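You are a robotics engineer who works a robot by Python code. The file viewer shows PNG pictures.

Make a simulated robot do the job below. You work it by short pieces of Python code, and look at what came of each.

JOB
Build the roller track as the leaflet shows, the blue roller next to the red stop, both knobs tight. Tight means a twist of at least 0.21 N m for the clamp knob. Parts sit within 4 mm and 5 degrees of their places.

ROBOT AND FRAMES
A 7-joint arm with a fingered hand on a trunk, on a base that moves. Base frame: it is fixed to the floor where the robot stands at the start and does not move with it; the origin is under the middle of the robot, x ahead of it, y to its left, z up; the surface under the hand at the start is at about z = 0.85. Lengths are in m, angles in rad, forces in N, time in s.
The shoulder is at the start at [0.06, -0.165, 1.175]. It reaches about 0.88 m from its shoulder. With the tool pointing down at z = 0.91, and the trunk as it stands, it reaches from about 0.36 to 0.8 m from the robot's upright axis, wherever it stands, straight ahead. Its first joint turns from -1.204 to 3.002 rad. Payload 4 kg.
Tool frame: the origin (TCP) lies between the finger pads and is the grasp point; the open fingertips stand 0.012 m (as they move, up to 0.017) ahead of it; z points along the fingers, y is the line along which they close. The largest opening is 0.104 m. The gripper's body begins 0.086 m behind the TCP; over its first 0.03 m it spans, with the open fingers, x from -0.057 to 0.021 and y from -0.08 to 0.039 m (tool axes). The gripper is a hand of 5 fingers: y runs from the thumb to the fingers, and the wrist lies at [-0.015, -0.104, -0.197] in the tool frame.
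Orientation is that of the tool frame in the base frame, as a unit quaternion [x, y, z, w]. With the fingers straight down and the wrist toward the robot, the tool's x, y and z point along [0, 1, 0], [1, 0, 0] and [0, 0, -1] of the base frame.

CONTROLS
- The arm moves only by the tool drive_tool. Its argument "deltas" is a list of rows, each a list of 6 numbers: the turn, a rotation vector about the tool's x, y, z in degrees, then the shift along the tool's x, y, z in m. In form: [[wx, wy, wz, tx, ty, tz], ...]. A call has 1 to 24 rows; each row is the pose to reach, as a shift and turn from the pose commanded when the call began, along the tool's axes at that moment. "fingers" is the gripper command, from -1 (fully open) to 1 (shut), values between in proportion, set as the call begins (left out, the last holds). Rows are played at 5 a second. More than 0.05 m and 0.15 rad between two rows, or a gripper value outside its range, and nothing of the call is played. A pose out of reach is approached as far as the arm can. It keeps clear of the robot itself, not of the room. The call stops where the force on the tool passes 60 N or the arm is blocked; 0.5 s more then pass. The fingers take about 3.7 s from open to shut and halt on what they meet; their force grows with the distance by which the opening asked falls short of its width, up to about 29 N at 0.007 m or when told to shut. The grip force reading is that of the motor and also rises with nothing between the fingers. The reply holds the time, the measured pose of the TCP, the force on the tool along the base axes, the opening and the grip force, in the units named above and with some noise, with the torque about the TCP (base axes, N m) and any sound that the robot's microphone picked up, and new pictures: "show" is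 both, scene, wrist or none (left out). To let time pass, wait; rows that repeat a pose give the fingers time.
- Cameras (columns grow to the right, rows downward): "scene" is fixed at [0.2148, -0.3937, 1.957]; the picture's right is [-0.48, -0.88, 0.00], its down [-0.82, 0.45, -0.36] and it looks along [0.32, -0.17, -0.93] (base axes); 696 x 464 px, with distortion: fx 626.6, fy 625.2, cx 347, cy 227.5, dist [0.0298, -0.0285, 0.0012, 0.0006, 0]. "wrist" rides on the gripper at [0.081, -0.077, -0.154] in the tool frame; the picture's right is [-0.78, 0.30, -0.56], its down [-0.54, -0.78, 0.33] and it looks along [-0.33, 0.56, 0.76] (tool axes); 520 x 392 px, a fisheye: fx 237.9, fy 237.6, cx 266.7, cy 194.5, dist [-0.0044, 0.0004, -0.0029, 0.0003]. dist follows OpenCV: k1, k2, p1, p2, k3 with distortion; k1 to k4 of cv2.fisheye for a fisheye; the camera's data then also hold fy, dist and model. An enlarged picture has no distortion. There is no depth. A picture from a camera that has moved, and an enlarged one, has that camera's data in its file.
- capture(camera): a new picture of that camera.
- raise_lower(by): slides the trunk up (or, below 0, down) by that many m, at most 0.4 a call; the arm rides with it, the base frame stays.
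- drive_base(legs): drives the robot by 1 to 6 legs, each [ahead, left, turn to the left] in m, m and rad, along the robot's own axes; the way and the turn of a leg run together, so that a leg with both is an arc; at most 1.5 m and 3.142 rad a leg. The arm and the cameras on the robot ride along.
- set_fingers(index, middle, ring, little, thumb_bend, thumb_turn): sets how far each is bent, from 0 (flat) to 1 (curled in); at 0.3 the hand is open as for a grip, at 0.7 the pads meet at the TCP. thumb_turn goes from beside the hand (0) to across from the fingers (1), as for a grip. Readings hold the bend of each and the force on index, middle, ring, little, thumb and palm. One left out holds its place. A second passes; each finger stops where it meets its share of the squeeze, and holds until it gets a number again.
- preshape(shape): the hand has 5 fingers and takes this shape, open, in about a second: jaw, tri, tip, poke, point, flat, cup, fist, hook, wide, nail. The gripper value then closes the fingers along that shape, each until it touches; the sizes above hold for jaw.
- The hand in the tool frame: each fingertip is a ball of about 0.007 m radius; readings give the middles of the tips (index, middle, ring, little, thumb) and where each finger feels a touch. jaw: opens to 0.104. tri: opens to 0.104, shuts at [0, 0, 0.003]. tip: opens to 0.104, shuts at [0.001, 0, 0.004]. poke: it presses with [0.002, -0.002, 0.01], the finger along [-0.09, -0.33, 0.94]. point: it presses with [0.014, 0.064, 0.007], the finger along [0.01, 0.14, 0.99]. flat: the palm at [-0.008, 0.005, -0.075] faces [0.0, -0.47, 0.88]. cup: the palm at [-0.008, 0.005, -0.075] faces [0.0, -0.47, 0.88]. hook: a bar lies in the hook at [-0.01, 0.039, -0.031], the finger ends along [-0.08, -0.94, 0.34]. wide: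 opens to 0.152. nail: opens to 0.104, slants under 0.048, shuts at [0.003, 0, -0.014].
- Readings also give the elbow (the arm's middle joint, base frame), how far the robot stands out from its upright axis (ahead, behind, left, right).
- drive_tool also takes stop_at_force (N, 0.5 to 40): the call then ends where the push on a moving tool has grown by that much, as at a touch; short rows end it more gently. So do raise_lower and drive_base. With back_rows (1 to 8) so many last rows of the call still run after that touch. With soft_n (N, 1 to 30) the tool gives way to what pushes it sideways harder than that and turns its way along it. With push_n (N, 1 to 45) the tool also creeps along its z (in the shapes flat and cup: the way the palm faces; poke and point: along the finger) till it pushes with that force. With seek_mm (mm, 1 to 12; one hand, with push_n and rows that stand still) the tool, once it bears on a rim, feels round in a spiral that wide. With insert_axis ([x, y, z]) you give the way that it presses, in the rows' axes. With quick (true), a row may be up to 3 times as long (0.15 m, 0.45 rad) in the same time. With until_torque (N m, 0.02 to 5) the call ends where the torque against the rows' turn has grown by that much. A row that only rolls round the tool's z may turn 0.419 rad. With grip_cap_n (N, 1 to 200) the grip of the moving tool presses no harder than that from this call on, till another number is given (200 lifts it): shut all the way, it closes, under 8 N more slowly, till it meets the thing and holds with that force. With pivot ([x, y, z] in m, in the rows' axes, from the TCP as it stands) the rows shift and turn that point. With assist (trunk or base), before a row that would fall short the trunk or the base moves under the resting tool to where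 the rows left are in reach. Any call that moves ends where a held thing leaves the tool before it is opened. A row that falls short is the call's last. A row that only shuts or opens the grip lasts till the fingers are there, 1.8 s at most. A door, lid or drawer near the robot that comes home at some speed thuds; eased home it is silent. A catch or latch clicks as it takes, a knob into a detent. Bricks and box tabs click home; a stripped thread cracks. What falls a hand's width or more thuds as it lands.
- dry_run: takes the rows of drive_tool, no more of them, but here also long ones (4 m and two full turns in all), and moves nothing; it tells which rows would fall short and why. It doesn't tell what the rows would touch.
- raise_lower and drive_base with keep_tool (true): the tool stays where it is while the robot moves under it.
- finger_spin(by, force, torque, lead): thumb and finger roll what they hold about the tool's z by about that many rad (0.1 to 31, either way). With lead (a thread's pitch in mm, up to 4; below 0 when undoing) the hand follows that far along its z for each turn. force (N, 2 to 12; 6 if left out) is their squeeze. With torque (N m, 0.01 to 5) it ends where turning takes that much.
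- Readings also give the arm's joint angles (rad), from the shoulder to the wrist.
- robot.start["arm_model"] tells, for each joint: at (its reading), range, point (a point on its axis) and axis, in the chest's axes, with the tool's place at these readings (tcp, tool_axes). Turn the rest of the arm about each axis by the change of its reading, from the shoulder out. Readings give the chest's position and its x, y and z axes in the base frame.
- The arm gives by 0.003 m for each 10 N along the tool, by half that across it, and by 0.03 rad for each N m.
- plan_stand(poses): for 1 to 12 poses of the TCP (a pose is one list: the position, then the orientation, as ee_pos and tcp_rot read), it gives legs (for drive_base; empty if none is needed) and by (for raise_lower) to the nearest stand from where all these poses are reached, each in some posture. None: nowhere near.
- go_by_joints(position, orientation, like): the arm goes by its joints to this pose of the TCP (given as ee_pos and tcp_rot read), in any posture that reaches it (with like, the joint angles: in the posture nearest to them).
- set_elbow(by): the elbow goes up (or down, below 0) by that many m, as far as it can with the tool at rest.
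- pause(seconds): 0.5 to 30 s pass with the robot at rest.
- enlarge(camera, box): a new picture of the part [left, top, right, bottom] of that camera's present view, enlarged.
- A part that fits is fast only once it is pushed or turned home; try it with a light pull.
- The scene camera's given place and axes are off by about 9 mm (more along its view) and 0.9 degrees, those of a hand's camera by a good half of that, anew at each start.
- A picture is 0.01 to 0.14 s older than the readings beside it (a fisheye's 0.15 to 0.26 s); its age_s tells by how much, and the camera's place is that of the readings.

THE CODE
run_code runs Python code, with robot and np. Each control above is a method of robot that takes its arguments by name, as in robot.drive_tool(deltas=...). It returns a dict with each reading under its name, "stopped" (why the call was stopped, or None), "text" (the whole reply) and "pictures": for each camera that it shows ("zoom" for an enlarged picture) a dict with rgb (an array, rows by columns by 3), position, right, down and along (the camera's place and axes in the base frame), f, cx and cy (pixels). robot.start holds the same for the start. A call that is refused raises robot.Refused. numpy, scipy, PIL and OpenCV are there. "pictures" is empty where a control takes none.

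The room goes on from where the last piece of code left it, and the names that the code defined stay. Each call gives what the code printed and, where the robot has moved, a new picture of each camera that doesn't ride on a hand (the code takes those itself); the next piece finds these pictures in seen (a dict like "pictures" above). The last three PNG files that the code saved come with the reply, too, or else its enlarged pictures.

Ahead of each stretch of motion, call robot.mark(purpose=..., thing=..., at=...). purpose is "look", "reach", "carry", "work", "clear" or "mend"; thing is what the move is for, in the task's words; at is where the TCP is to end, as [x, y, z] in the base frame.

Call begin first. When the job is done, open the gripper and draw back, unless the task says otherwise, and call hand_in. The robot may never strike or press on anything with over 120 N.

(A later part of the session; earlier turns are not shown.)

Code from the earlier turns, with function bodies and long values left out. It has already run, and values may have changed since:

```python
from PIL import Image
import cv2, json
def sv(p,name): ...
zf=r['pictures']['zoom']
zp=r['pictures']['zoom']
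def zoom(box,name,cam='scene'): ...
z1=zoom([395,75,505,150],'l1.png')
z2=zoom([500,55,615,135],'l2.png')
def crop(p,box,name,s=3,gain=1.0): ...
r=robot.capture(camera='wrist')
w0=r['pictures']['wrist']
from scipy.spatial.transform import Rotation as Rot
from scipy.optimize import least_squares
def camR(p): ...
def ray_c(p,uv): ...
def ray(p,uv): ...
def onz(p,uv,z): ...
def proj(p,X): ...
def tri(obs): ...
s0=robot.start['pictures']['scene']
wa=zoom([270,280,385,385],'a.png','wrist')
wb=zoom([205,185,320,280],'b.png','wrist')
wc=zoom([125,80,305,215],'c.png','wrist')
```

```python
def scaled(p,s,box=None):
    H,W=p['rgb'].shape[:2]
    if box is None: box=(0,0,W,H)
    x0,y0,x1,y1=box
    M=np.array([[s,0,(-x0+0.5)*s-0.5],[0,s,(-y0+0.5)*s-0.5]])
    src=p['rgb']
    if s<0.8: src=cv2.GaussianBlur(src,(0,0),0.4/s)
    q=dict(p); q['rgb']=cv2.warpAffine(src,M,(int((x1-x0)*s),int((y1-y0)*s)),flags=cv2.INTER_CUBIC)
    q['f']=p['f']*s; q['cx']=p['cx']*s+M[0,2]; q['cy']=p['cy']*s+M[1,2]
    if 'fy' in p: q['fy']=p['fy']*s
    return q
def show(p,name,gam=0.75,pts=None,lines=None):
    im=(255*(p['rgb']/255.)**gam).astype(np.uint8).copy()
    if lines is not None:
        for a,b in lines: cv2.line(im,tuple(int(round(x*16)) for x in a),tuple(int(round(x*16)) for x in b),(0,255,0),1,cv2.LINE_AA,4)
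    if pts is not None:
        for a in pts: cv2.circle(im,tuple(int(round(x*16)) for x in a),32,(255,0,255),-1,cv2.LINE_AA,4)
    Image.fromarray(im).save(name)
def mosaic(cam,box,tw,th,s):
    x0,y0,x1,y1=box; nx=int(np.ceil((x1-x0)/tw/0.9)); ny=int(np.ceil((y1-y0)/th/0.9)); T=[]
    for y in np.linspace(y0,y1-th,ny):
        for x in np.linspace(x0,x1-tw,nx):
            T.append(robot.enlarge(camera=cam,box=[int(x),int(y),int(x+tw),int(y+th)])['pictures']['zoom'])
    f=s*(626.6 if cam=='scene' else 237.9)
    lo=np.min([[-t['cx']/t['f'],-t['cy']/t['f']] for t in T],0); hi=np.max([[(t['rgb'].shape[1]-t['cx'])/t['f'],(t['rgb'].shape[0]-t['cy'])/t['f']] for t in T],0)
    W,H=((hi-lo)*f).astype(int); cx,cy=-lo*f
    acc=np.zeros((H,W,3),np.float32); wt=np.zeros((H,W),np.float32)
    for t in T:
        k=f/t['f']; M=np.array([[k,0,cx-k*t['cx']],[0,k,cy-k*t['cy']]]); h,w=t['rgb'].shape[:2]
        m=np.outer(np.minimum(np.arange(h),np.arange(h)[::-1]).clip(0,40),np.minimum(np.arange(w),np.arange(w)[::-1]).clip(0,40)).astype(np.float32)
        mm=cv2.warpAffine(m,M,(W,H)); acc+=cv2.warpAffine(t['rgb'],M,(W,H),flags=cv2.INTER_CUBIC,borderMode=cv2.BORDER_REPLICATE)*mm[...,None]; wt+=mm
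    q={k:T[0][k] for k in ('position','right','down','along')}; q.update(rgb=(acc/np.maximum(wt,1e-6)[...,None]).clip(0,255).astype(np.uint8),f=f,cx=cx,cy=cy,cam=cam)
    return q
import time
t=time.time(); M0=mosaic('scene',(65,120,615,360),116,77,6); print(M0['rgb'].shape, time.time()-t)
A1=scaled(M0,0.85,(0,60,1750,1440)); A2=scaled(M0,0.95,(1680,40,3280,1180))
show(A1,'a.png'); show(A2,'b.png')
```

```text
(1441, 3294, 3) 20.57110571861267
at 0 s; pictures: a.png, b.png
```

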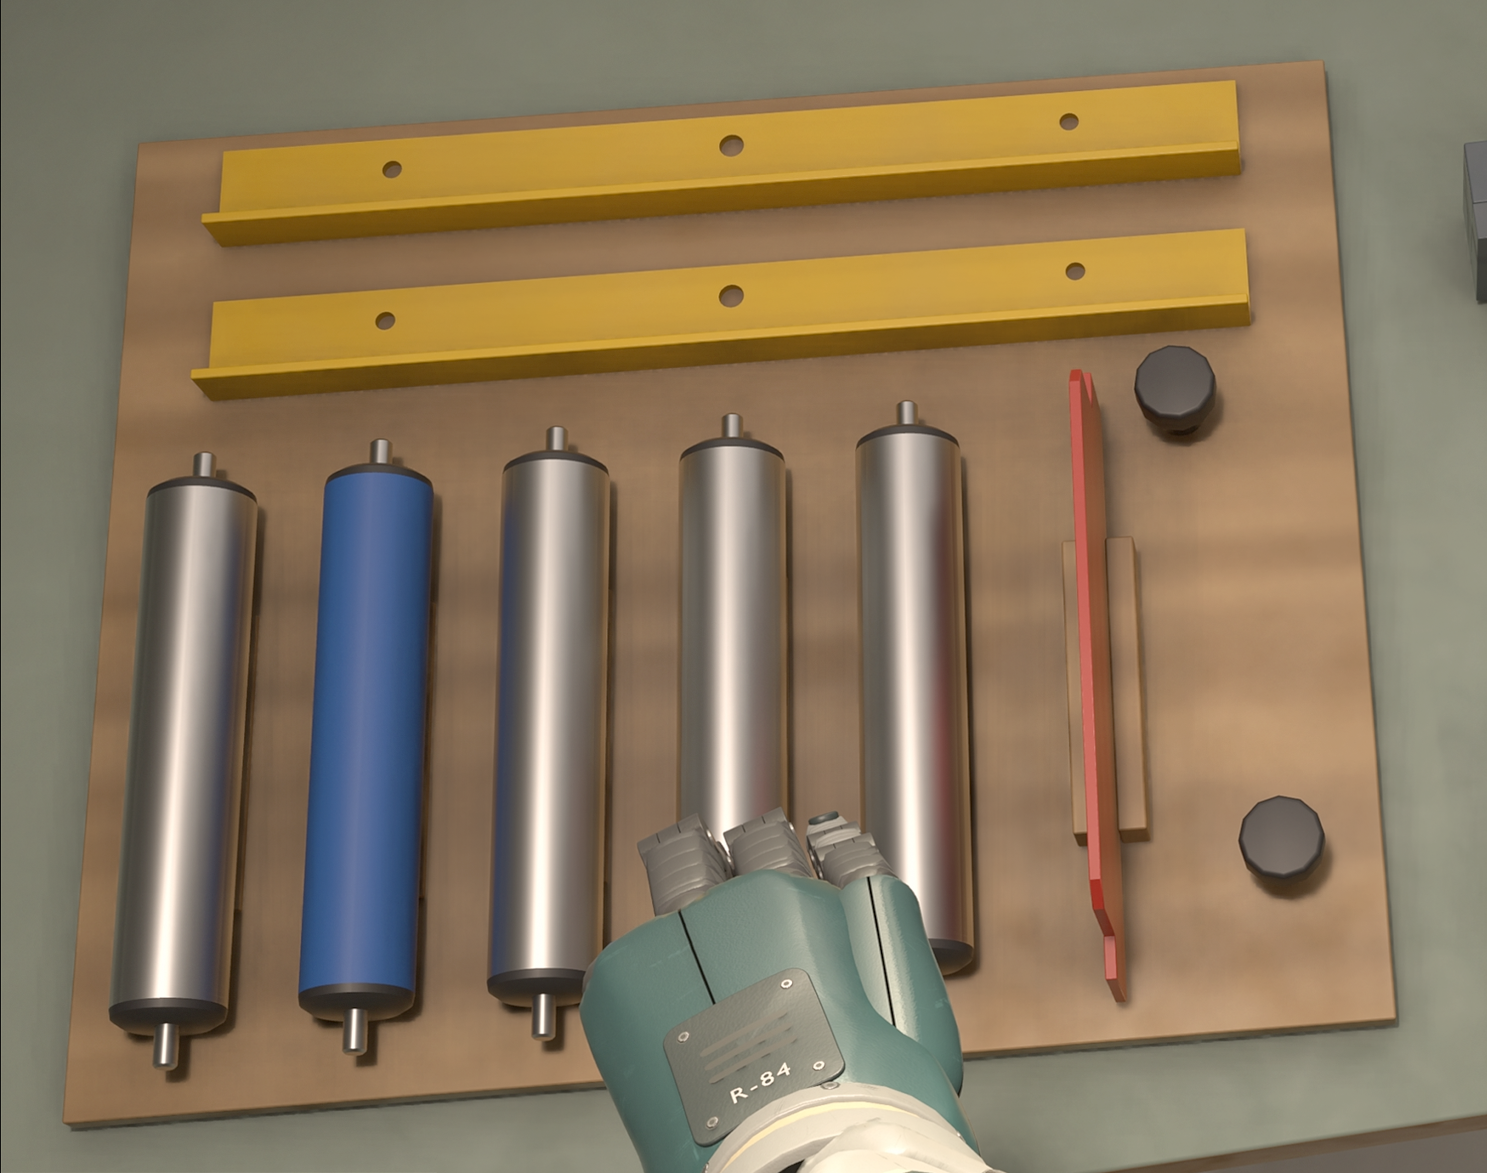

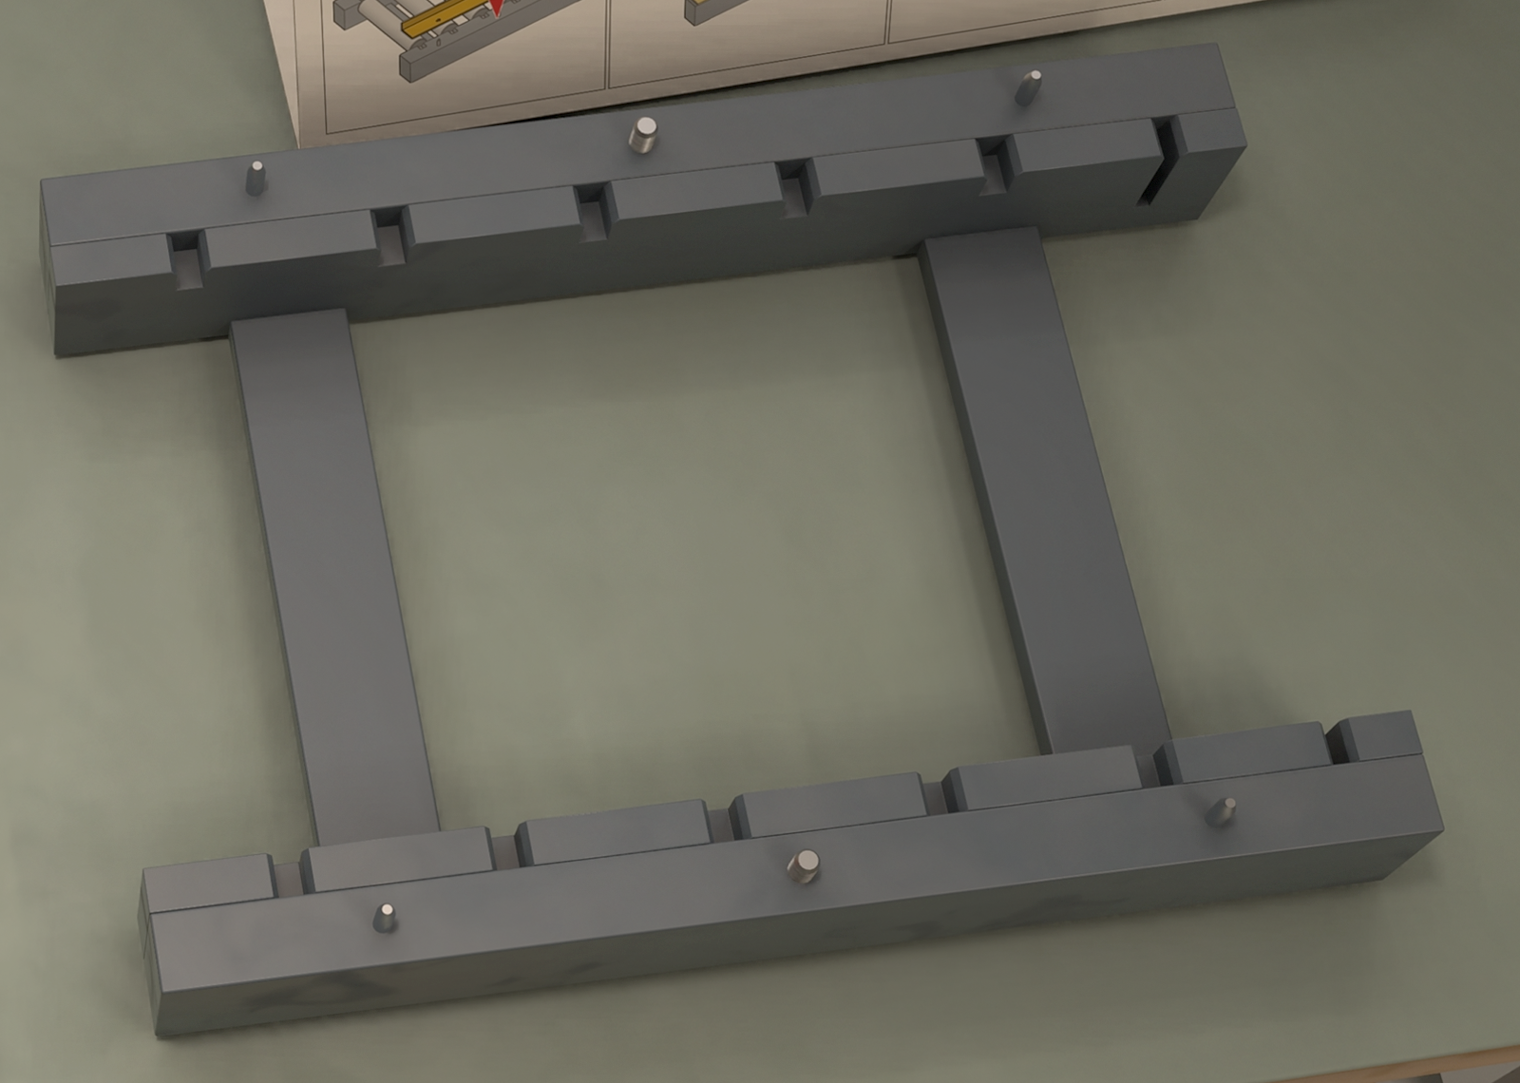

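```python
wa2,wb2,wc2=[scaled(p,2) for p in (wa,wb,wc)]
OBS=[]  # (viewkey, cam, pos, R, name, ray_c, sigma)
def orthoR(p):
    U,S,Vt=np.linalg.svd(camR(p)); return U@Vt
def add(view,cam,p,d,sig=1.5):
    for n,uv in d.items(): OBS.append((view,cam,np.array(p['position']),orthoR(p),n,ray_c(p,uv),sig/p['f']))
add('s0','scene',A2,{'F_ol':(41,180),'F_or':(1217,43),'F_ir':(1246,146),'F_il':(56,286),'F_ml':(50,246),'F_mr':(1235,108),'F_ilb':(55,356),'F_irb':(1198,218),
 'N_il':(143,869),'N_ir':(1410,710),'N_ml':(150,913),'N_mr':(1422,753),'N_ol':(162,992),'N_or':(1443,829),'N_olb':(157,1038),'N_orb':(1383,879),
 'F_pl':(257,165),'F_pr':(1036,75),'N_pl':(387,911),'N_pr':(1230,804),'F_s':(646,126),'N_s':(807,860)})
add('s0','scene',A1,{'m_tl':(139,143),'m_tr':(1324,60),'m_br':(1396,1018),'m_bl':(64,1123),'h_Bl':(392,169),'h_Bc':(731,145),'h_Br':(1069,121),'h_Al':(385,320),'h_Ac':(731,295),'h_Ar':(1075,271),
 'k_1':(1282,837),'k_2':(1175,383),'a_1n':(164,1064),'a_2n':(354,1048),'a_3n':(543,1034),'e_Al':(191,379),'e_Bl':(202,223),'e_Ar':(1248,302),'e_Br':(1238,149),'m_Al':(211,400),'m_Bl':(221,247),'m_Ar':(1249,324),'m_Br':(1239,174),'h_Aol':(213,302),'h_Bol':(223,152),'h_Aor':(1244,228),'h_Bor':(1235,80)})
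add('w0','wrist',wa2,{'N_ol':(198,159),'N_or':(793,871),'N_mr':(803,798),'N_ir':(810,763),'N_orb':(673,816),'N_pl':(352,265),'N_pr':(738,735),'N_s':(538,503)})
add('w0','wrist',wc2,{'m_bl':(116,439),'m_tl':(727,268),'h_Al':(738,434),'h_Ac':(869,618),'h_Bl':(805,404),'h_Bc':(929,578),'a_1n':(213,486),'a_2n':(313,616),'a_3n':(410,745),'a_4n':(504,869),'a_5n':(597,990),'m_Al':(636,355),'m_Bl':(711,329),'e_Al':(652,331),'e_Bl':(728,307),'h_Aol':(686,337),'h_Bol':(756,313)})
add('w0','wrist',wb2,{'k_1':(589,792),'k_2':(866,325),'a_5n':(121,505)},2.5)
# parameters
PAR={'fx':0.47,'fy':-0.79,'fyaw':-0.37,'L':0.2,'Wo':0.14,'Wm':0.115,'Wi':0.1,'H':0.055,'Z0':0.85,'Pa':0.13,'Pb':0.125,'Hp':0.015,'Hs':0.012,'z_m':0.853,'z_h':0.856,'z_k':0.88,'z_a':0.873,'z_e':0.875}
def fpt(P,a,b,z):
    c,s=np.cos(P['fyaw']),np.sin(P['fyaw'])  # b: away from robot ; a: to the right
    return np.array([P['fx']+b*c+a*s,P['fy']+b*s-a*c,P['Z0']+z])
def point(P,n):
    if n[:2] in('F_','N_'):
        sb=1 if n[0]=='F' else -1; t=n[2:]
        if t=='s': return fpt(P,0,sb*P['Pb'],P['H']+P['Hs'])
        sa=1 if t[1]=='r' else -1
        if t[0]=='p': return fpt(P,sa*P['Pa'],sb*P['Pb'],P['H']+P['Hp'])
        return fpt(P,sa*P['L'],sb*P['W'+t[0]],0 if t.endswith('b') else P['H'])
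    if n[0]=='x': return np.array([P[n+'.x'],P[n+'.y'],P[n+'.z']])
    return np.array([P[n+'.x'],P[n+'.y'],P['z_'+n[0]]])
def vec(P,k): return np.array([P.get(k+str(i),0) for i in range(3)])
def campose(P,view,cam,pos,R):
    R2=Rot.from_rotvec(vec(P,view+'.r')).as_matrix()@R@Rot.from_rotvec(vec(P,cam+'.r')).as_matrix()
    return pos+R@vec(P,cam+'.t')+vec(P,view+'.t'),R2
VSIG={}
EXTRA=[]
def solve(verbose=True):
    global PAR,SD
    pri={}
    for view,cam,pos,R,n,d,sg in OBS:
        if n[:2] not in('F_','N_') and n+'.x' not in PAR:
            o,R2=campose(PAR,view,cam,pos,R); dd=R2@d; z=PAR.get('z_'+n[0],0.9); X=o+dd*(z-o[2])/dd[2]; PAR[n+'.x'],PAR[n+'.y']=X[:2]
            if n[0]=='x': PAR[n+'.z']=z
            else: PAR.setdefault('z_'+n[0],z)
        for i in range(3):
            k=1 if cam=='scene' else 0.55
            pri[cam+'.t%d'%i]=k*(0.007 if i<2 else 0.012); pri[cam+'.r%d'%i]=k*0.012
            st,sr=VSIG.get(view,(0.0005,0.0015)); pri[view+'.t%d'%i]=np.broadcast_to(st,3)[i]; pri[view+'.r%d'%i]=np.broadcast_to(sr,3)[i]
    for k in pri: PAR.setdefault(k,0.)
    keys=list(PAR)
    def res(x,det=False):
        P=dict(zip(keys,x)); out=[]; cache={}
        for view,cam,pos,R,n,d,sg in OBS:
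            if view not in cache: cache[view]=campose(P,view,cam,pos,R)
            o,R2=cache[view]; c=R2.T@(point(P,n)-o); c/=np.linalg.norm(c); out.append((c-d)/sg)
        if det: return out
        return np.concatenate(out+[[P[k]/s for k,s in pri.items()],[(P['Z0']-0.85)/0.02],[f(P) for f in EXTRA]])
    r=least_squares(res,np.array([PAR[k] for k in keys]),x_scale=0.01,loss='soft_l1',f_scale=2)
    PAR=dict(zip(keys,r.x)); SD=dict(zip(keys,np.sqrt(np.diag(np.linalg.pinv(r.jac.T@r.jac)))))
    e=[np.linalg.norm(v) for v in res(r.x,True)]
    print('rms',np.sqrt(np.mean(np.square(e))),'bad',[(o[0],o[4],round(v,1)) for o,v in zip(OBS,e) if v>2.5])
    if verbose: print(', '.join('%s=%.4f(%.4f)'%(k,PAR[k],SD[k]) for k in keys if k[-2:] not in('.x','.y','.z') and (('.' not in k) or k.split('.')[0] in('scene','wrist'))))
solve()
for n in sorted({o[4] for o in OBS}): print(n,point(PAR,n))
```

```text
rms 0.5029834347092351 bad []
fx=0.4949(0.0061), fy=-0.8030(0.0093), fyaw=-0.3720(0.0062), L=0.1985(0.0032), Wo=0.1388(0.0022), Wm=0.1139(0.0018), Wi=0.0996(0.0016), H=0.0528(0.0011), Z0=0.8555(0.0100), Pa=0.1293(0.0021), Pb=0.1266(0.0020), Hp=0.0156(0.0006), Hs=0.0109(0.0008), z_m=0.8646(0.0106), z_h=0.8684(0.0104), z_k=0.8931(0.0096), z_a=0.8781(0.0104), z_e=0.8865(0.0102), scene.t0=0.0020(0.0045), scene.r0=0.0057(0.0031), scene.t1=-0.0012(0.0049), scene.r1=-0.0024(0.0035), scene.t2=0.0015(0.0100), scene.r2=0.0005(0.0059), wrist.t0=-0.0007(0.0036), wrist.r0=0.0022(0.0043), wrist.t1=-0.0003(0.0035), wrist.r1=-0.0040(0.0040), wrist.t2=-0.0004(0.0057), wrist.r2=0.0040(0.0049)
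F_il [ 0.6599 -0.6544  0.9083]
F_ilb [ 0.6599 -0.6544  0.8555]
F_ir [ 0.5156 -1.0242  0.9083]
F_irb [ 0.5156 -1.0242  0.8555]
F_ml [ 0.6732 -0.6595  0.9083]
F_mr [ 0.5289 -1.0293  0.9083]
F_ol [ 0.6964 -0.6686  0.9083]
F_or [ 0.5522 -1.0384  0.9083]
F_pl [ 0.6599 -0.7286  0.9238]
F_pr [ 0.5659 -0.9695  0.9238]
F_s [ 0.6129 -0.8491  0.9191]
N_il [ 0.4743 -0.5819  0.9083]
N_ir [ 0.33   -0.9517  0.9083]
N_ml [ 0.461  -0.5768  0.9083]
N_mr [ 0.3167 -0.9465  0.9083]
N_ol [ 0.4377 -0.5677  0.9083]
N_olb [ 0.4377 -0.5677  0.8555]
N_or [ 0.2935 -0.9375  0.9083]
N_orb [ 0.2935 -0.9375  0.8555]
N_pl [ 0.424  -0.6366  0.9238]
N_pr [ 0.33   -0.8775  0.9238]
N_s [ 0.377  -0.757   0.9191]
a_1n [ 0.6156 -0.1202  0.8781]
a_2n [ 0.5896 -0.1789  0.8781]
a_3n [ 0.563  -0.2373  0.8781]
a_4n [ 0.5364 -0.2954  0.8781]
a_5n [ 0.5106 -0.3537  0.8781]
e_Al [ 0.8459 -0.2199  0.8865]
e_Ar [ 0.6874 -0.5727  0.8865]
e_Bl [ 0.9038 -0.2459  0.8865]
e_Br [ 0.7454 -0.5986  0.8865]
h_Ac [ 0.7914 -0.4067  0.8684]
h_Al [ 0.8444 -0.2891  0.8684]
h_Aol [ 0.8822 -0.2355  0.8684]
h_Aor [ 0.7235 -0.5886  0.8684]
h_Ar [ 0.7382 -0.5245  0.8684]
h_Bc [ 0.8495 -0.4327  0.8684]
h_Bl [ 0.9024 -0.3149  0.8684]
h_Bol [ 0.9402 -0.2613  0.8684]
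h_Bor [ 0.7815 -0.6148  0.8684]
h_Br [ 0.7964 -0.5508  0.8684]
k_1 [ 0.4995 -0.4885  0.8931]
k_2 [ 0.6685 -0.5335  0.8931]
m_Al [ 0.8472 -0.2197  0.8646]
m_Ar [ 0.6888 -0.5724  0.8646]
m_Bl [ 0.9051 -0.2454  0.8646]
m_Br [ 0.7466 -0.5982  0.8646]
m_bl [ 0.6178 -0.0799  0.8646]
m_br [ 0.4311 -0.4956  0.8646]
m_tl [ 0.9617 -0.2336  0.8646]
m_tr [ 0.7747 -0.6499  0.8646]
at 0 s; pictures: none, as the robot has not moved
```

```python
am=robot.start['arm_model']; AT=np.array(am['at']); RG=np.array(am['range']); PT=np.array(am['point']); AX=np.array(am['axis']); AX/=np.linalg.norm(AX,axis=1)[:,None]
TA=np.array(am['tool_axes']).T
def rodr(a,t):
    K=np.array([[0,-a[2],a[1]],[a[2],0,-a[0]],[-a[1],a[0],0]]); return np.eye(3)+np.sin(t)*K+(1-np.cos(t))*K@K
def fk(q):
    R=np.eye(3); t=np.zeros(3); ps=[]; axs=[]
    for i in range(7):
        ps.append(R@PT[i]+t); axs.append(R@AX[i]); Ri=rodr(AX[i],q[i]-AT[i]); t=t+R@(PT[i]-Ri@PT[i]); R=R@Ri
    return R@np.array(am['tcp'])+t,R@TA,np.array(ps),np.array(axs)
def ik(p,Rt,q0,n=80):
    q=np.array(q0,float); mid=RG.mean(1); hr=(RG[:,1]-RG[:,0])/2
    for it in range(n):
        x,R,ps,axs=fk(q); e=np.r_[p-x,0.3*Rot.from_matrix(Rt@R.T).as_rotvec()]
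        J=np.vstack([np.cross(axs,x-ps).T,0.3*axs.T]); Jp=J.T@np.linalg.inv(J@J.T+1e-4*np.eye(6))
        g=-((q-mid)/hr)**5*0.3*(it<n-8)
        dq=Jp@e+(np.eye(7)-Jp@J)@g; dq*=min(1,0.3/np.abs(dq).max()); q=np.clip(q+dq,RG[:,0]+0.03,RG[:,1]-0.03)
    x,R,ps,axs=fk(q); return q,np.linalg.norm(np.r_[p-x,0.3*Rot.from_matrix(Rt@R.T).as_rotvec()])
def Rz(t): return rodr([0,0,1],t)
def down(psi): # tool y along heading psi
    y=np.array([np.cos(psi),np.sin(psi),0]); z=np.array([0,0,-1.]); return np.stack([np.cross(y,z),y,z],1)
TH=-0.372; U=np.array([np.cos(TH),np.sin(TH),0]); V=np.array([-np.sin(TH),np.cos(TH),0])
uvz=lambda X:np.array([X@U,X@V,X[2]])
print('table edge',uvz(onz(s0,(38,396),0.85)),uvz(onz(s0,(696,298),0.85)))
print('leaflet bottom',uvz(onz(s0,(397,152),0.85)),uvz(onz(s0,(603,122),0.85)),'far beam',uvz(point(PAR,'F_ol')),uvz(point(PAR,'F_or')))
for z in(0.15,0.25,0.35): print('base',z,[onz(w0,np.array(uv)/2,z) for uv in((70,526),(190,595),(198,630),(160,730))])
print('shelf',[uvz(onz(s0,(370,385),z)) for z in (0.2,0.4,0.6)])
print(fk(AT)[2])
MY=-0.42; hp=np.pi/2
def tasks(s):
    T={'r1':([0.72,-0.166,0.875],MY+s*hp),'r5':([0.615,-0.4,0.875],MY+s*hp),'p1':(fpt(PAR,-0.155,0,0.045),TH+s*hp),'stop':(fpt(PAR,0.175,0,0.06),TH+s*hp)}
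    return T
T2={'railA0':([0.785,-0.404,0.865],MY),'railA180':([0.785,-0.404,0.865],MY+np.pi),'railB0':([0.843,-0.43,0.865],MY),'far0':([0.606,-0.846,0.915],TH),'near180':([0.384,-0.76,0.915],TH+np.pi),'near0':([0.384,-0.76,0.915],TH),'k1':([0.5,-0.489,0.88],TH)}
def ev(u,v,h,cz,T,q0=AT):
    c=U*u+V*v+[0,0,cz]
    for n,(p,psi) in T.items():
        q=q0; pp=Rz(-h)@(np.array(p)-c)
        for f in (0.25,0.5,0.75,1): q,e=ik(pp,down((psi-h)*f),q,40)
        print('  %-9s'%n,np.round(pp,2),'err %.3f'%e,np.round(q,2),'elbow',np.round(fk(q)[2][3],2))
for st in [(0.15,-0.08,TH,1.25),(0.18,-0.15,TH,1.32)]:
    print(st); ev(*st,tasks(1)); print(); ev(*st,tasks(-1)); print(); ev(*st,T2)
```

```text
table edge [0.5303 0.2186 0.85  ] [ 0.5519 -0.95    0.85  ]
leaflet bottom [ 0.9151 -0.4633  0.85  ] [ 0.9285 -0.8854  0.85  ] far beam [ 0.8918 -0.3697  0.9083] [ 0.8918 -0.7667  0.9083]
base 0.15 [array([0.1625, 0.176 , 0.15  ]), array([ 0.1974, -0.157 ,  0.15  ]), array([ 0.1329, -0.206 ,  0.15  ]), array([-0.151 , -0.2064,  0.15  ])]
base 0.25 [array([0.1776, 0.1406, 0.25  ]), array([ 0.2096, -0.1639,  0.25  ]), array([ 0.1506, -0.2088,  0.25  ]), array([-0.1091, -0.2091,  0.25  ])]
base 0.35 [array([0.1928, 0.1052, 0.35  ]), array([ 0.2217, -0.1708,  0.35  ]), array([ 0.1682, -0.2115,  0.35  ]), array([-0.0671, -0.2118,  0.35  ])]
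shelf [array([ 0.5507, -0.379 ,  0.2   ]), array([ 0.5271, -0.3688,  0.4   ]), array([ 0.5035, -0.3585,  0.6   ])]
[[ 0.0589 -0.0907  0.0003]
 [ 0.0589 -0.1607  0.0005]
 [ 0.0435 -0.2533  0.0406]
 [ 0.0258 -0.4688  0.1419]
 [ 0.121  -0.4326  0.1646]
 [ 0.3075 -0.3234  0.1899]
 [ 0.3406 -0.3237  0.146 ]]
(0.15, -0.08, -0.372, 1.25)
  r1        [ 0.58  0.19 -0.38] err 0.387 [-1.12  2.54  0.7   1.47  0.12  0.26  1.58] elbow [ 0.32 -0.34  0.11]
  r5        [ 0.57 -0.07 -0.38] err 0.178 [-1.12  2.54  0.57  1.4   0.    0.58  1.37] elbow [ 0.32 -0.35  0.11]
  p1        [ 0.6  -0.33 -0.35] err 0.220 [-1.12  2.38  0.65  0.89  2.83 -1.2  -1.99] elbow [ 0.29 -0.39  0.1 ]
  stop      [ 0.6  -0.66 -0.33] err 0.177 [ 1.4   0.84 -0.46  0.06  0.87 -1.9  -2.46] elbow [ 0.29 -0.41 -0.02]

  r1        [ 0.58  0.19 -0.38] err 0.489 [-1.12  2.54  0.97  1.45  1.79 -1.44  2.97] elbow [ 0.32 -0.34  0.12]
  r5        [ 0.57 -0.07 -0.38] err 0.291 [-1.12  2.54  0.83  1.52  1.63 -1.42  2.9 ] elbow [ 0.32 -0.34  0.11]
  p1        [ 0.6  -0.33 -0.35] err 0.123 [-1.12  2.54  0.5   1.33  1.57 -1.17  2.36] elbow [ 0.32 -0.35  0.11]
  stop      [ 0.6  -0.66 -0.33] err 0.015 [ 1.28  0.64 -0.66  0.06  0.22 -1.06  1.15] elbow [ 0.33 -0.36 -0.06]

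  railA0    [ 0.73 -0.01 -0.38] err 0.350 [-1.12  2.54  0.75  1.36  0.99 -0.62  1.74] elbow [ 0.32 -0.34  0.11]
  railA180  [ 0.73 -0.01 -0.38] err 0.517 [-1.12  2.54  0.87  0.62  2.56 -1.61 -2.75] elbow [ 0.32 -0.34  0.11]
  railB0    [ 0.79 -0.01 -0.38] err 0.412 [-1.12  2.54  0.74  1.17  1.15 -0.53  1.56] elbow [ 0.32 -0.34  0.11]
  far0      [ 0.72 -0.49 -0.34] err 0.268 [-1.12  2.35  0.58  0.71  2.81 -0.5  -0.64] elbow [ 0.29 -0.39  0.09]
  near180   [ 0.48 -0.49 -0.34] err 0.094 [ 1.37  0.88 -1.71  0.75  1.62 -1.92 -2.97] elbow [ 0.29 -0.41 -0.05]
  near0     [ 0.48 -0.49 -0.34] err 0.000 [ 0.38  1.53 -0.77  1.6   1.46 -0.54  0.1 ] elbow [ 0.08 -0.5  -0.02]
  k1        [ 0.49 -0.19 -0.37] err 0.028 [-1.12  2.43  0.39  2.06  0.35 -0.7   2.1 ] elbow [ 0.3  -0.38  0.1 ]
(0.18, -0.15, -0.372, 1.32)
  r1        [ 0.55  0.26 -0.45] err 0.488 [-1.12  2.54  0.76  1.57  0.27  0.03  1.41] elbow [ 0.32 -0.34  0.11]
  r5        [ 0.54  0.   -0.45] err 0.275 [-1.12  2.54  0.59  1.52  0.14  0.34  1.25] elbow [ 0.32 -0.34  0.11]
  p1        [ 0.57 -0.26 -0.42] err 0.207 [-1.12  2.54  0.25  1.09  0.31  0.96  0.88] elbow [ 0.32 -0.35  0.11]
  stop      [ 0.57 -0.59 -0.4 ] err 0.124 [ 1.03  0.84 -0.38  0.36  1.15 -1.85 -2.27] elbow [ 0.27 -0.41 -0.1 ]

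  r1        [ 0.55  0.26 -0.45] err 0.552 [-1.12  2.54  0.95  1.53  1.72 -1.35  2.97] elbow [ 0.32 -0.34  0.12]
  r5        [ 0.54  0.   -0.45] err 0.361 [-1.12  2.54  0.82  1.6   1.59 -1.34  2.97] elbow [ 0.32 -0.34  0.11]
  p1        [ 0.57 -0.26 -0.42] err 0.203 [-1.12  2.54  0.53  1.46  1.5  -1.14  2.64] elbow [ 0.32 -0.35  0.11]
  stop      [ 0.57 -0.59 -0.4 ] err 0.000 [ 0.85  0.78 -0.63  0.71  0.33 -1.3   1.44] elbow [ 0.26 -0.39 -0.15]

  railA0    [ 0.7   0.06 -0.46] err 0.447 [-1.12  2.54  0.75  1.49  0.72 -0.75  2.11] elbow [ 0.32 -0.34  0.11]
  railA180  [ 0.7   0.06 -0.46] err 0.557 [-1.12  2.54  0.73  0.79 -0.42  1.38  0.44] elbow [ 0.32 -0.34  0.11]
  railB0    [ 0.76  0.06 -0.46] err 0.493 [-1.12  2.54  0.74  1.32  0.82 -0.64  2.  ] elbow [ 0.32 -0.34  0.11]
  far0      [ 0.69 -0.42 -0.4 ] err 0.265 [-1.12  2.34  0.54  1.04  2.49 -0.2  -0.28] elbow [ 0.29 -0.4   0.09]
  near180   [ 0.45 -0.42 -0.4 ] err 0.016 [ 1.22  0.92 -1.66  1.04  1.65 -1.79 -2.97] elbow [ 0.27 -0.42 -0.08]
  near0     [ 0.45 -0.42 -0.4 ] err 0.000 [ 0.3   1.48 -0.88  1.77  0.91 -0.44  0.66] elbow [ 0.08 -0.5  -0.04]
  k1        [ 0.46 -0.12 -0.44] err 0.177 [-1.12  2.54  0.41  2.09  0.21 -0.93  2.43] elbow [ 0.32 -0.35  0.11]
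at 0 s; pictures: none, as the robot has not moved
```

```python
def ik2(p,Rt,q0,w=0.003):
    mid=RG.mean(1); hr=(RG[:,1]-RG[:,0])/2
    def f(q):
        x,R,ps,axs=fk(q); return np.r_[x-p,0.3*Rot.from_matrix(R@Rt.T).as_rotvec(),w*((q-mid)/hr)**5]
    def J(q):
        x,R,ps,axs=fk(q); return np.vstack([np.cross(axs,x-ps).T,0.3*axs.T,np.diag(5*w*((q-mid)/hr)**4/hr)])
    r=least_squares(f,np.clip(q0,RG[:,0]+0.05,RG[:,1]-0.05),J,bounds=(RG[:,0]+0.03,RG[:,1]-0.03),max_nfev=50)
    return r.x,np.linalg.norm(r.fun[:6])
SEEDS=[[1.0,0.6,-1,1.2,0.5,-0.6,0.5],[1.0,0.6,-1,1.2,1.8,-1,-1.5],[1.0,0.6,-1,1.2,-1,-0.6,2],[1,0.6,-1,1.2,-1,1,0],[1,0.6,-1,1.2,1,1,0]]
def ev(u,v,h,cz,T):
    c=U*u+V*v+[0,0,cz]
    for n,(p,psi) in T.items():
        pp=Rz(-h)@(np.array(p)-c); S=[ik2(pp,down(psi-h),np.array(s)) for s in SEEDS]
        out=''
        for sg in(-1,1):
            SS=[s for s in S if s[0][5]*sg>0]
            if SS:
                q,e=min(SS,key=lambda s:s[1]); out+=' | e%.3f %s'%(e,np.round(q,1))
        print('  %-9s'%n,np.round(pp,2),out)
for st in [(0.25,-0.22,TH,1.2)]:
    print(st); ev(*st,tasks(1)); print(); ev(*st,T2)
for st in [(0.25,-0.08,TH,1.2)]:
    print(st); ev(*st,tasks(-1)); print(); ev(*st,T2)
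def pose7(p,R): return [float(x) for x in np.r_[p,Rot.from_matrix(R).as_quat()]]
for s in(1,-1):
    T=dict(tasks(s)); T.update({k:T2[k] for k in('railA0','railB0','far0','near180','k1')})
    print(s,robot.plan_stand(poses=[pose7(p,down(psi)) for p,psi in T.values()]))
```

```text
(0.25, -0.22, -0.372, 1.2)
  r1        [ 0.48  0.33 -0.32]  | e0.000 [ 1.3 -0.2 -1.5  1.   1.5 -0.9 -0.4] | e0.000 [ 1.3 -0.2 -1.6  1.  -1.6  0.9  2.8]
  r5        [ 0.47  0.07 -0.32]  | e0.000 [ 1.1  0.5 -1.3  1.7  1.4 -1.1 -0.5] | e0.000 [ 1.6  0.5 -2.   1.7 -1.3  0.5  2.6]
  p1        [ 0.5  -0.19 -0.3 ]  | e0.000 [ 1.   1.  -1.1  1.6  1.9 -1.3 -1.1] | e0.000 [ 1.3  1.  -1.4  1.6 -1.1  1.1  1.9]
  stop      [ 0.5  -0.52 -0.28]  | e0.001 [ 1.4  0.9 -1.4  0.2  2.1 -1.8 -2.2] | e0.001 [ 1.4  0.9 -1.8  0.2 -0.8  1.8  0.9]

  railA0    [ 0.63  0.13 -0.34]  | e0.000 [ 1.3  0.1 -1.5  1.2  0.7 -1.3  1.4]
  railA180  [ 0.63  0.13 -0.34]  | e0.072 [ 1.4 -0.4 -1.7  0.1  1.9 -1.8 -2.6] | e0.072 [ 1.4 -0.4 -1.7  0.1 -1.2  1.8  0.5]
  railB0    [ 0.69  0.13 -0.34]  | e0.000 [ 1.3 -0.  -1.5  0.9  0.7 -1.1  1.2]
  far0      [ 0.62 -0.35 -0.28]  | e0.000 [ 1.   1.1 -1.1  1.5  1.1 -1.   0.4]
  near180   [ 0.38 -0.35 -0.28]  | e0.000 [ 1.7  1.1 -2.   1.7  1.9 -1.8 -2.6] | e0.000 [ 1.8  1.1 -2.1  1.7 -1.2  1.8  0.5]
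  near0     [ 0.38 -0.35 -0.28]  | e0.000 [ 0.6  1.8 -1.1  2.3  0.8 -0.6  0.9]
  k1        [ 0.39 -0.05 -0.32]  | e0.000 [ 1.3  0.8 -1.8  2.4  0.5 -1.5  1.7] | e0.005 [-0.1 -0.1 -0.4  2.4  2.8  1.7 -3. ]
(0.25, -0.08, -0.372, 1.2)
  r1        [ 0.48  0.19 -0.32]  | e0.013 [ 1.4 -0.4 -1.7  0.9  1.4 -2.   2.9] | e0.013 [ 1.4 -0.4 -1.7  0.9 -1.8  2.  -0.2]
  r5        [ 0.47 -0.07 -0.32]  | e0.003 [ 1.4  0.4 -1.8  1.7  1.3 -2.   3. ] | e0.000 [ 1.7  0.2 -2.2  1.7 -1.6  1.7 -0.1]
  p1        [ 0.5  -0.33 -0.3 ]  | e0.000 [ 1.6  1.  -2.   1.8  1.1 -1.7  2.4] | e0.000 [ 1.7  1.  -2.   1.8 -2.   1.7 -0.7]
  stop      [ 0.5  -0.66 -0.28]  | e0.000 [ 1.   1.2 -0.9  1.   0.7 -1.4  1.4] | e0.000 [ 1.5  1.2 -1.7  1.  -2.1  1.3 -1.6]

  railA0    [ 0.63 -0.01 -0.34]  | e0.000 [ 1.2  0.5 -1.5  1.5  0.6 -1.2  1.2]
  railA180  [ 0.63 -0.01 -0.34]  | e0.037 [ 1.4 -0.2 -1.8  0.1  2.  -1.9 -2.8] | e0.037 [ 1.4 -0.2 -1.9  0.1 -1.1  1.9  0.4]
  railB0    [ 0.69 -0.01 -0.34]  | e0.000 [ 1.2  0.3 -1.4  1.2  0.7 -1.2  1. ]
  far0      [ 0.62 -0.49 -0.28]  | e0.000 [ 0.9  1.1 -0.7  1.1  1.3 -1.  -0.1] | e0.000 [ 1.8  1.1 -2.3  1.1 -1.1  0.5  3. ]
  near180   [ 0.38 -0.49 -0.28]  | e0.000 [ 1.5 -0.   1.7  1.4 -2.2 -1.6  1.9] | e0.000 [ 1.8  1.2 -2.1  1.4 -1.4  1.9  0.1]
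  near0     [ 0.38 -0.49 -0.28]  | e0.000 [ 0.8  1.9 -1.3  1.9  1.6 -0.4  0. ] | e0.000 [-0.1  2.1 -0.8  1.9  0.3  0.1  1.6]
  k1        [ 0.39 -0.19 -0.32]  | e0.000 [ 0.8  1.3 -1.2  2.4  0.5 -1.2  1.3] | e0.042 [-0.9  2.5 -0.1  2.4  2.8  0.8 -0.4]
1 {'stopped': None, 'text': 'legs: [[0.15, -0.45, 0.0], [0.0, 0.0, 0.524]]\nby: 0.1', 'legs': [[0.15, -0.45, 0.0], [0.0, 0.0, 0.524]], 'by': 0.1, 'pictures': {}}
-1 {'stopped': None, 'text': 'legs: [[0.225, -0.15, 0.0]]\nby: 0.1', 'legs': [[0.225, -0.15, 0.0]], 'by': 0.1, 'pictures': {}}
at 0 s; pictures: scene
```

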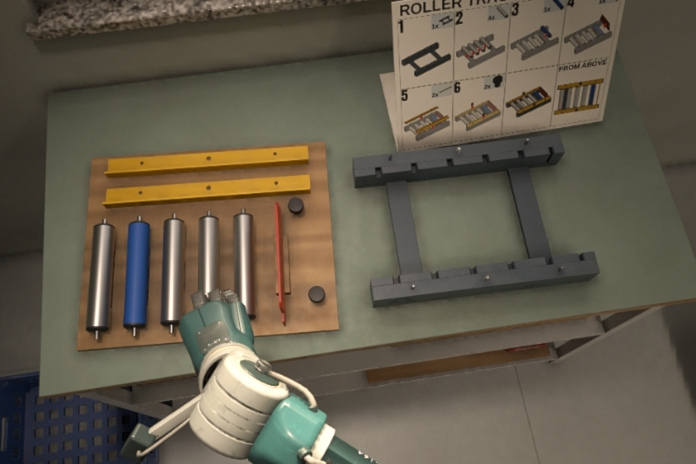

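```python
for st in [(0.24,-0.26,-0.2,1.175)]:
    print(st); ev(*st,tasks(1)); print(); ev(*st,T2)
c=U*0.24+V*(-0.26); print(c)
cs=[c+Rz(-0.2)@np.array([a,b,0]) for a,b in((.24,.24),(.24,-.24),(-.24,-.24),(-.24,.24),(.24,.24))]
P=np.array([a+(b-a)*t for a,b in zip(cs[:-1],cs[1:]) for t in np.linspace(0,1,15)])
w2=scaled(w0,2); show(w2,'a.png',pts=proj(w2,P))
s2=scaled(s0,1.5); show(s2,'b.png',pts=proj(s2,P))
```

```text
(0.24, -0.26, -0.2, 1.175)
  r1        [ 0.55  0.28 -0.3 ]  | e0.000 [ 1.3 -0.1 -1.5  1.   1.5 -0.9 -0.3] | e0.000 [ 1.6 -0.2 -2.1  1.  -1.   0.6  2.7]
  r5        [ 0.49  0.03 -0.3 ]  | e0.000 [ 1.1  0.6 -1.3  1.8  1.4 -1.  -0.3] | e0.000 [ 1.8  0.5 -2.2  1.8 -1.1  0.4  2.7]
  p1        [ 0.48 -0.24 -0.27]  | e0.000 [ 0.9  1.2 -0.9  1.7  1.9 -1.2 -1. ] | e0.000 [ 1.3  1.2 -1.4  1.7 -1.1  1.1  2. ]
  stop      [ 0.42 -0.56 -0.26]  | e0.000 [ 1.3  1.3 -1.4  0.8  2.2 -1.7 -2. ] | e0.000 [ 1.5  1.3 -1.7  0.8 -0.8  1.7  1.2]

  railA0    [ 0.66  0.06 -0.31]  | e0.000 [ 1.4  0.2 -1.6  1.3  0.7 -1.3  1.4]
  railA180  [ 0.66  0.06 -0.31]  | e0.067 [ 1.4 -0.2 -1.7  0.1  2.  -1.8 -2.5] | e0.066 [ 1.4 -0.2 -1.7  0.1 -1.1  1.8  0.6]
  railB0    [ 0.72  0.04 -0.31]  | e0.000 [ 1.3  0.1 -1.5  0.9  0.7 -1.2  1.2]
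  far0      [ 0.57 -0.41 -0.26]  | e0.000 [ 1.   1.3 -1.1  1.6  1.1 -1.   0.6]
  near180   [ 0.34 -0.37 -0.26]  | e0.000 [-0.8  2.   0.3  1.8  2.2 -1.6 -2.7] | e0.000 [-0.7  2.2  0.1  1.8 -0.9  1.5  0.4]
  near0     [ 0.34 -0.37 -0.26]  | e0.000 [ 0.9  2.  -1.3  2.4  0.8 -0.7  1. ] | e0.000 [-0.3  2.5 -0.8  2.4  2.6  0.4 -0.3]
  k1        [ 0.4  -0.08 -0.3 ]  | e0.000 [ 1.5  0.8 -1.9  2.4  0.6 -1.6  1.9] | e0.000 [ 0.  -0.  -0.3  2.4  2.8  1.9 -2.9]
[ 0.1291 -0.3295  0.    ]
at 0 s; pictures: a.png, b.png
```

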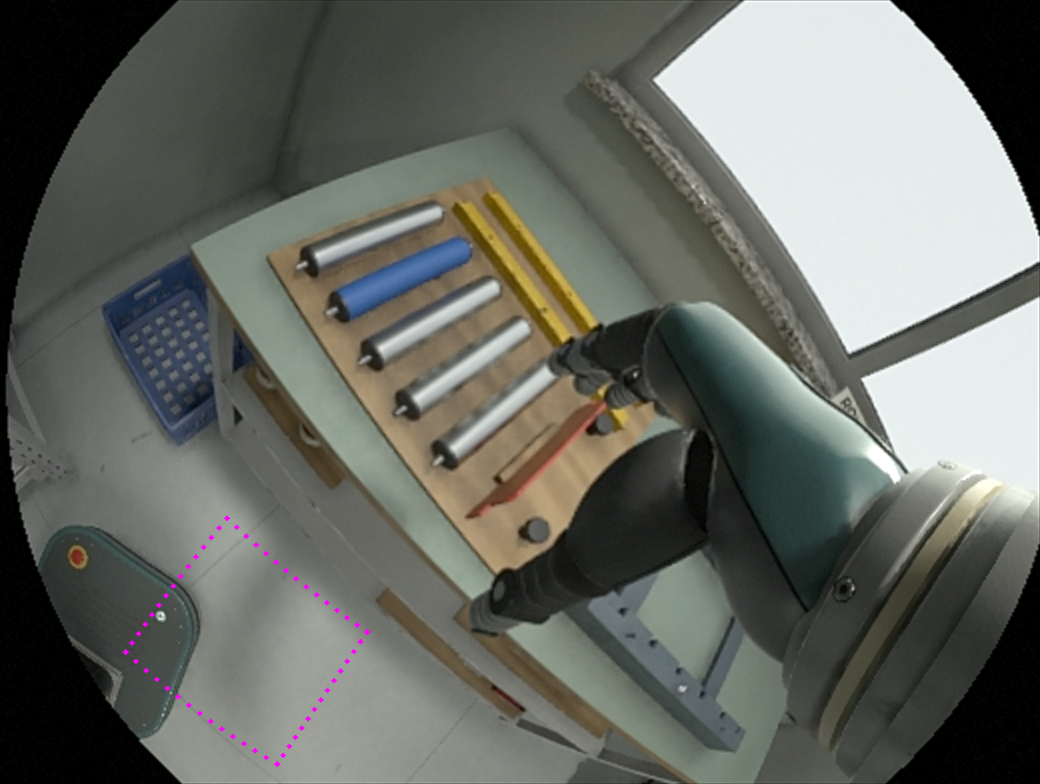

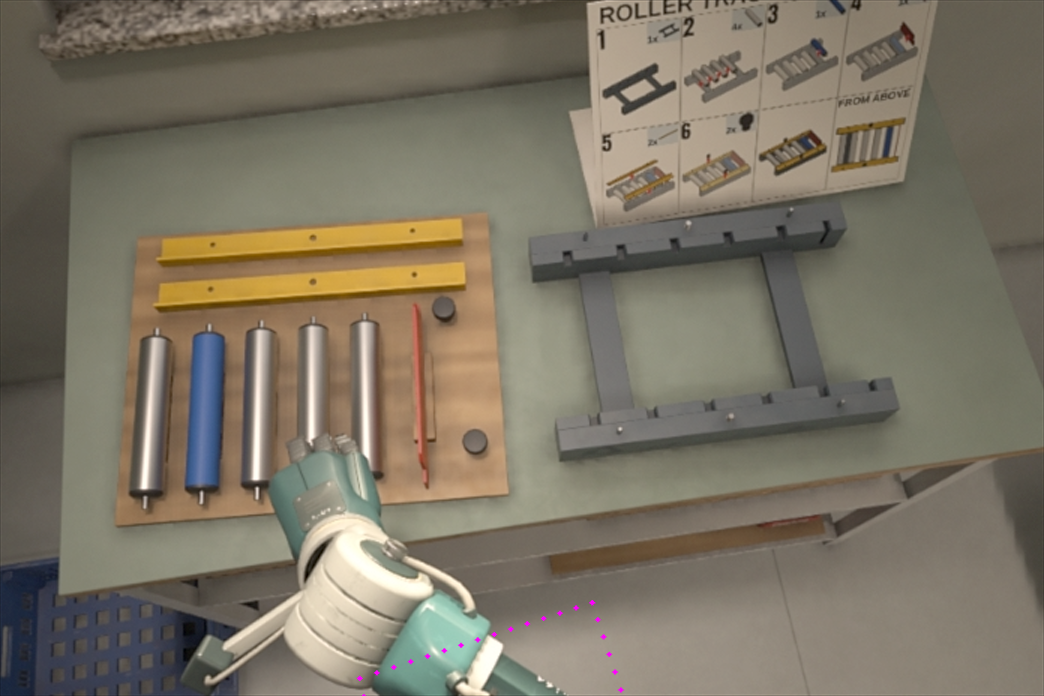

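```python
robot.mark(purpose='reach',thing='steel roller',at=[0.463,-0.72,1.165])
r=robot.drive_base(legs=[[0.152,-0.312,-0.2]]); print(r['text']); LAST=r
print({k:v for k,v in r['pictures']['scene'].items() if k!='rgb'})
for i in range(3):
    c=robot.capture(camera='wrist'); w1=c['pictures']['wrist']; print(w1['position'],w1['right'],w1['along'])
print(c['text'],c.keys())
show(scaled(w1,2),'a.png')
```

```text
time: 2.9
ee_pos: [0.458, -0.728, 1.1647]
tcp_rot: [0.776, 0.63, 0.0, -0.001]
force: [-1.3, 0.5, 1.0]
moment: [-0.02, 0.01, 0.02]
finger_gap: 0.1035
gripper_force: 0.2
shape: jaw
bend: [0.3, 0.3, 0.3, 0.3, 0.3, 0.97]
finger forces: [0.1, 0.0, 0.0, 0.0, 0.1, 0.1]
fingertips: [[0.0059, 0.0586, 0.0031], [-0.0108, 0.0594, 0.0038], [-0.0277, 0.0599, 0.0007], [-0.0428, 0.0572, -0.0188], [0.0004, -0.0586, 0.0022]]
joint angles: [0.368, 2.004, 0.035, 2.142, 1.801, -1.136, 0.586]
elbow: [0.0439, -0.8035, 1.3149]
trunk travel left (down, up): [-0.67, 0.24]
robot x, y, heading: [0.1141, -0.3306, -0.212]
stands out: [0.49, 0.24, 0.24, 0.556]
chest position: [0.1185, -0.3354, 1.1756]
chest axes: [[0.9783, -0.2071, -0.0006], [0.2071, 0.9783, 0.0029], [-0.0001, -0.003, 1.0]]
{'position': array([ 0.2148, -0.3937,  1.957 ]), 'right': array([-0.4807, -0.8769,  0.    ]), 'down': array([-0.8178,  0.4483, -0.361 ]), 'along': array([ 0.3165, -0.1735, -0.9326]), 'f': 626.6, 'cx': 347.0, 'cy': 227.5, 'fy': 625.2, 'dist': array([ 0.0298, -0.0285,  0.0012,  0.0006,  0.    ]), 'model': 'radial', 'age_s': 0.044}
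[ 0.3996 -0.6323  1.3184] [ 0.13   -0.8209  0.5561] [ 0.4749 -0.4408 -0.7617]
[ 0.3996 -0.6323  1.3184] [ 0.13   -0.8209  0.5561] [ 0.4749 -0.4408 -0.7617]
[ 0.3996 -0.6323  1.3184] [ 0.13   -0.8209  0.5561] [ 0.4749 -0.4408 -0.7617]
taken dict_keys(['stopped', 'text', 'taken', 'pictures'])
at 3 s; pictures: scene, a.png
```

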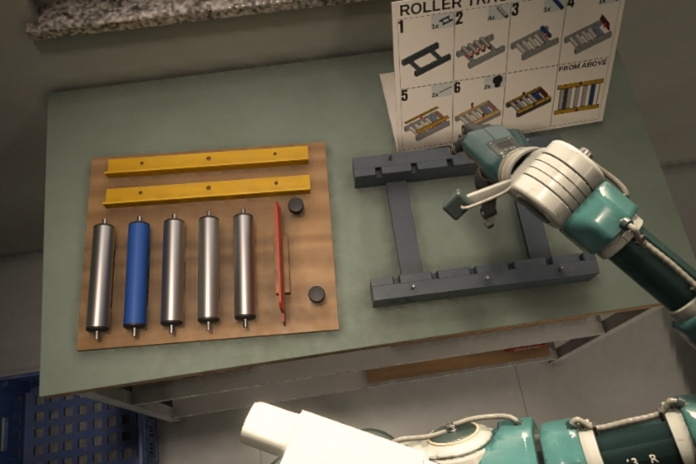

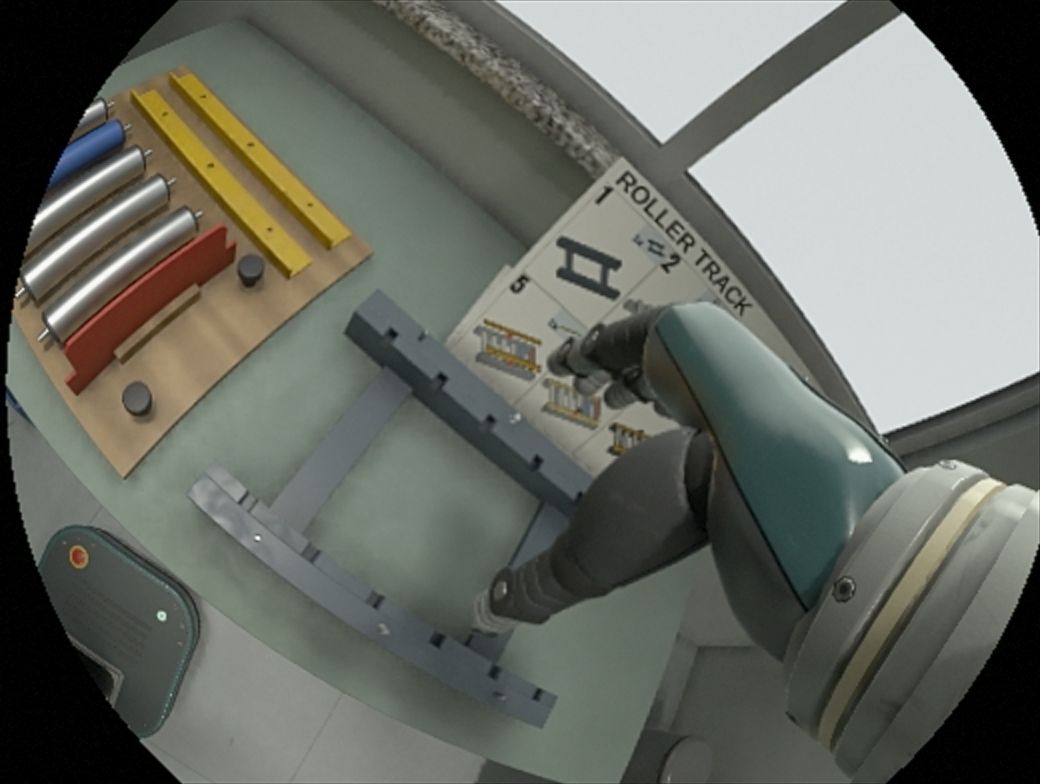

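```python
def add(view,cam,p,d,sig=1.5):
    R0=p.get('R0',orthoR(p)); pos=p.get('pos0',p['position'])
    for n,uv in d.items():
        dc=ray_c(p,uv)
        if 'Rcv' in p: dc=p['Rcv']@dc
        OBS.append((view,cam,np.array(pos),R0,n,dc,sig/p['f']))
def corr(p,cam,view='none'):
    q=dict(p); R0=p.get('R0',orthoR(p)); pos0=np.array(p.get('pos0',p['position'])); Rcv=p.get('Rcv',np.eye(3))
    o,R=campose(PAR,view,cam,pos0,R0); R=R@Rcv
    q.update(position=o,right=R[:,0],down=R[:,1],along=R[:,2],R0=R0,pos0=pos0,Rcv=Rcv); return q
def virt(cam,target,wid,hei=None,n=(2,2),W=1200,topdown=False,up=None):
    hei=hei or wid
    p=robot.capture(camera=cam)['pictures'][cam]; o=np.array(p['position']); R0=orthoR(p); target=np.array(target,float)
    a=np.array([0,0,-1.]) if topdown else (target-o)/np.linalg.norm(target-o)
    up=U if up is None else np.array(up,float)
    rt=np.cross(a,up); rt/=np.linalg.norm(rt); dn=np.cross(a,rt); Rv=np.stack([rt,dn,a],1)
    c=Rv.T@(target-o); f=W/wid*c[2]; H=int(W*hei/wid)
    q=dict(position=o,right=rt,down=dn,along=a,f=f,cx=W/2-f*c[0]/c[2],cy=H/2-f*c[1]/c[2],R0=R0,pos0=o,Rcv=R0.T@Rv,cam=cam)
    xx,yy=np.meshgrid(np.arange(W),np.arange(H)); D=np.stack([(xx-q['cx'])/f,(yy-q['cy'])/f,np.ones_like(xx)],-1)@Rv.T
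    uv=proj(p,o+D.reshape(-1,3)).reshape(H,W,2).astype(np.float32)
    acc=cv2.remap(p['rgb'],uv[...,0],uv[...,1],cv2.INTER_CUBIC).astype(np.float32)*1e-3; wt=np.full((H,W),1e-3,np.float32)
    Dc=D@R0; ph,pw=p['rgb'].shape[:2]
    for j in range(n[1]):
        for i in range(n[0]):
            s=uv[j*H//n[1]:(j+1)*H//n[1],i*W//n[0]:(i+1)*W//n[0]].reshape(-1,2); lo=np.maximum(s.min(0),0); hi=np.minimum(s.max(0),[pw-1,ph-1])
            if (hi-lo).min()<8: continue
            try: t=robot.enlarge(camera=cam,box=[int(lo[0]),int(lo[1]),int(hi[0])+1,int(hi[1])+1])['pictures']['zoom']
            except robot.Refused as e: print(e); continue
            zc=np.maximum(Dc[...,2],1e-3); mx=(Dc[...,0]/zc*t['f']+t['cx']).astype(np.float32); my=(Dc[...,1]/zc*t['f']+t['cy']).astype(np.float32); h,w=t['rgb'].shape[:2]
            m=(np.minimum(mx,w-1-mx).clip(0,20)*np.minimum(my,h-1-my).clip(0,20)*(t['f']/1000)**4).astype(np.float32)
            acc+=cv2.remap(t['rgb'],mx,my,cv2.INTER_CUBIC,borderMode=cv2.BORDER_REPLICATE)*m[...,None]; wt+=m
    q['rgb']=(acc/wt[...,None]).clip(0,255).astype(np.uint8); return q
W1a=virt('wrist',fpt(PAR,0,0,0.05),0.44,0.32,n=(3,2),W=1400,topdown=True); show(W1a,'a.png')
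W1b=virt('wrist',[0.68,-0.42,0.86],0.40,0.42,n=(3,3),W=1200,topdown=True); show(W1b,'b.png')
S1=virt('scene',[0.63,-0.34,0.87],0.46,0.28,n=(3,2),W=1500,topdown=True,up=[np.cos(MY),np.sin(MY),0]); show(S1,'c.png')
```

```text
at 3 s; pictures: a.png, b.png, c.png
```

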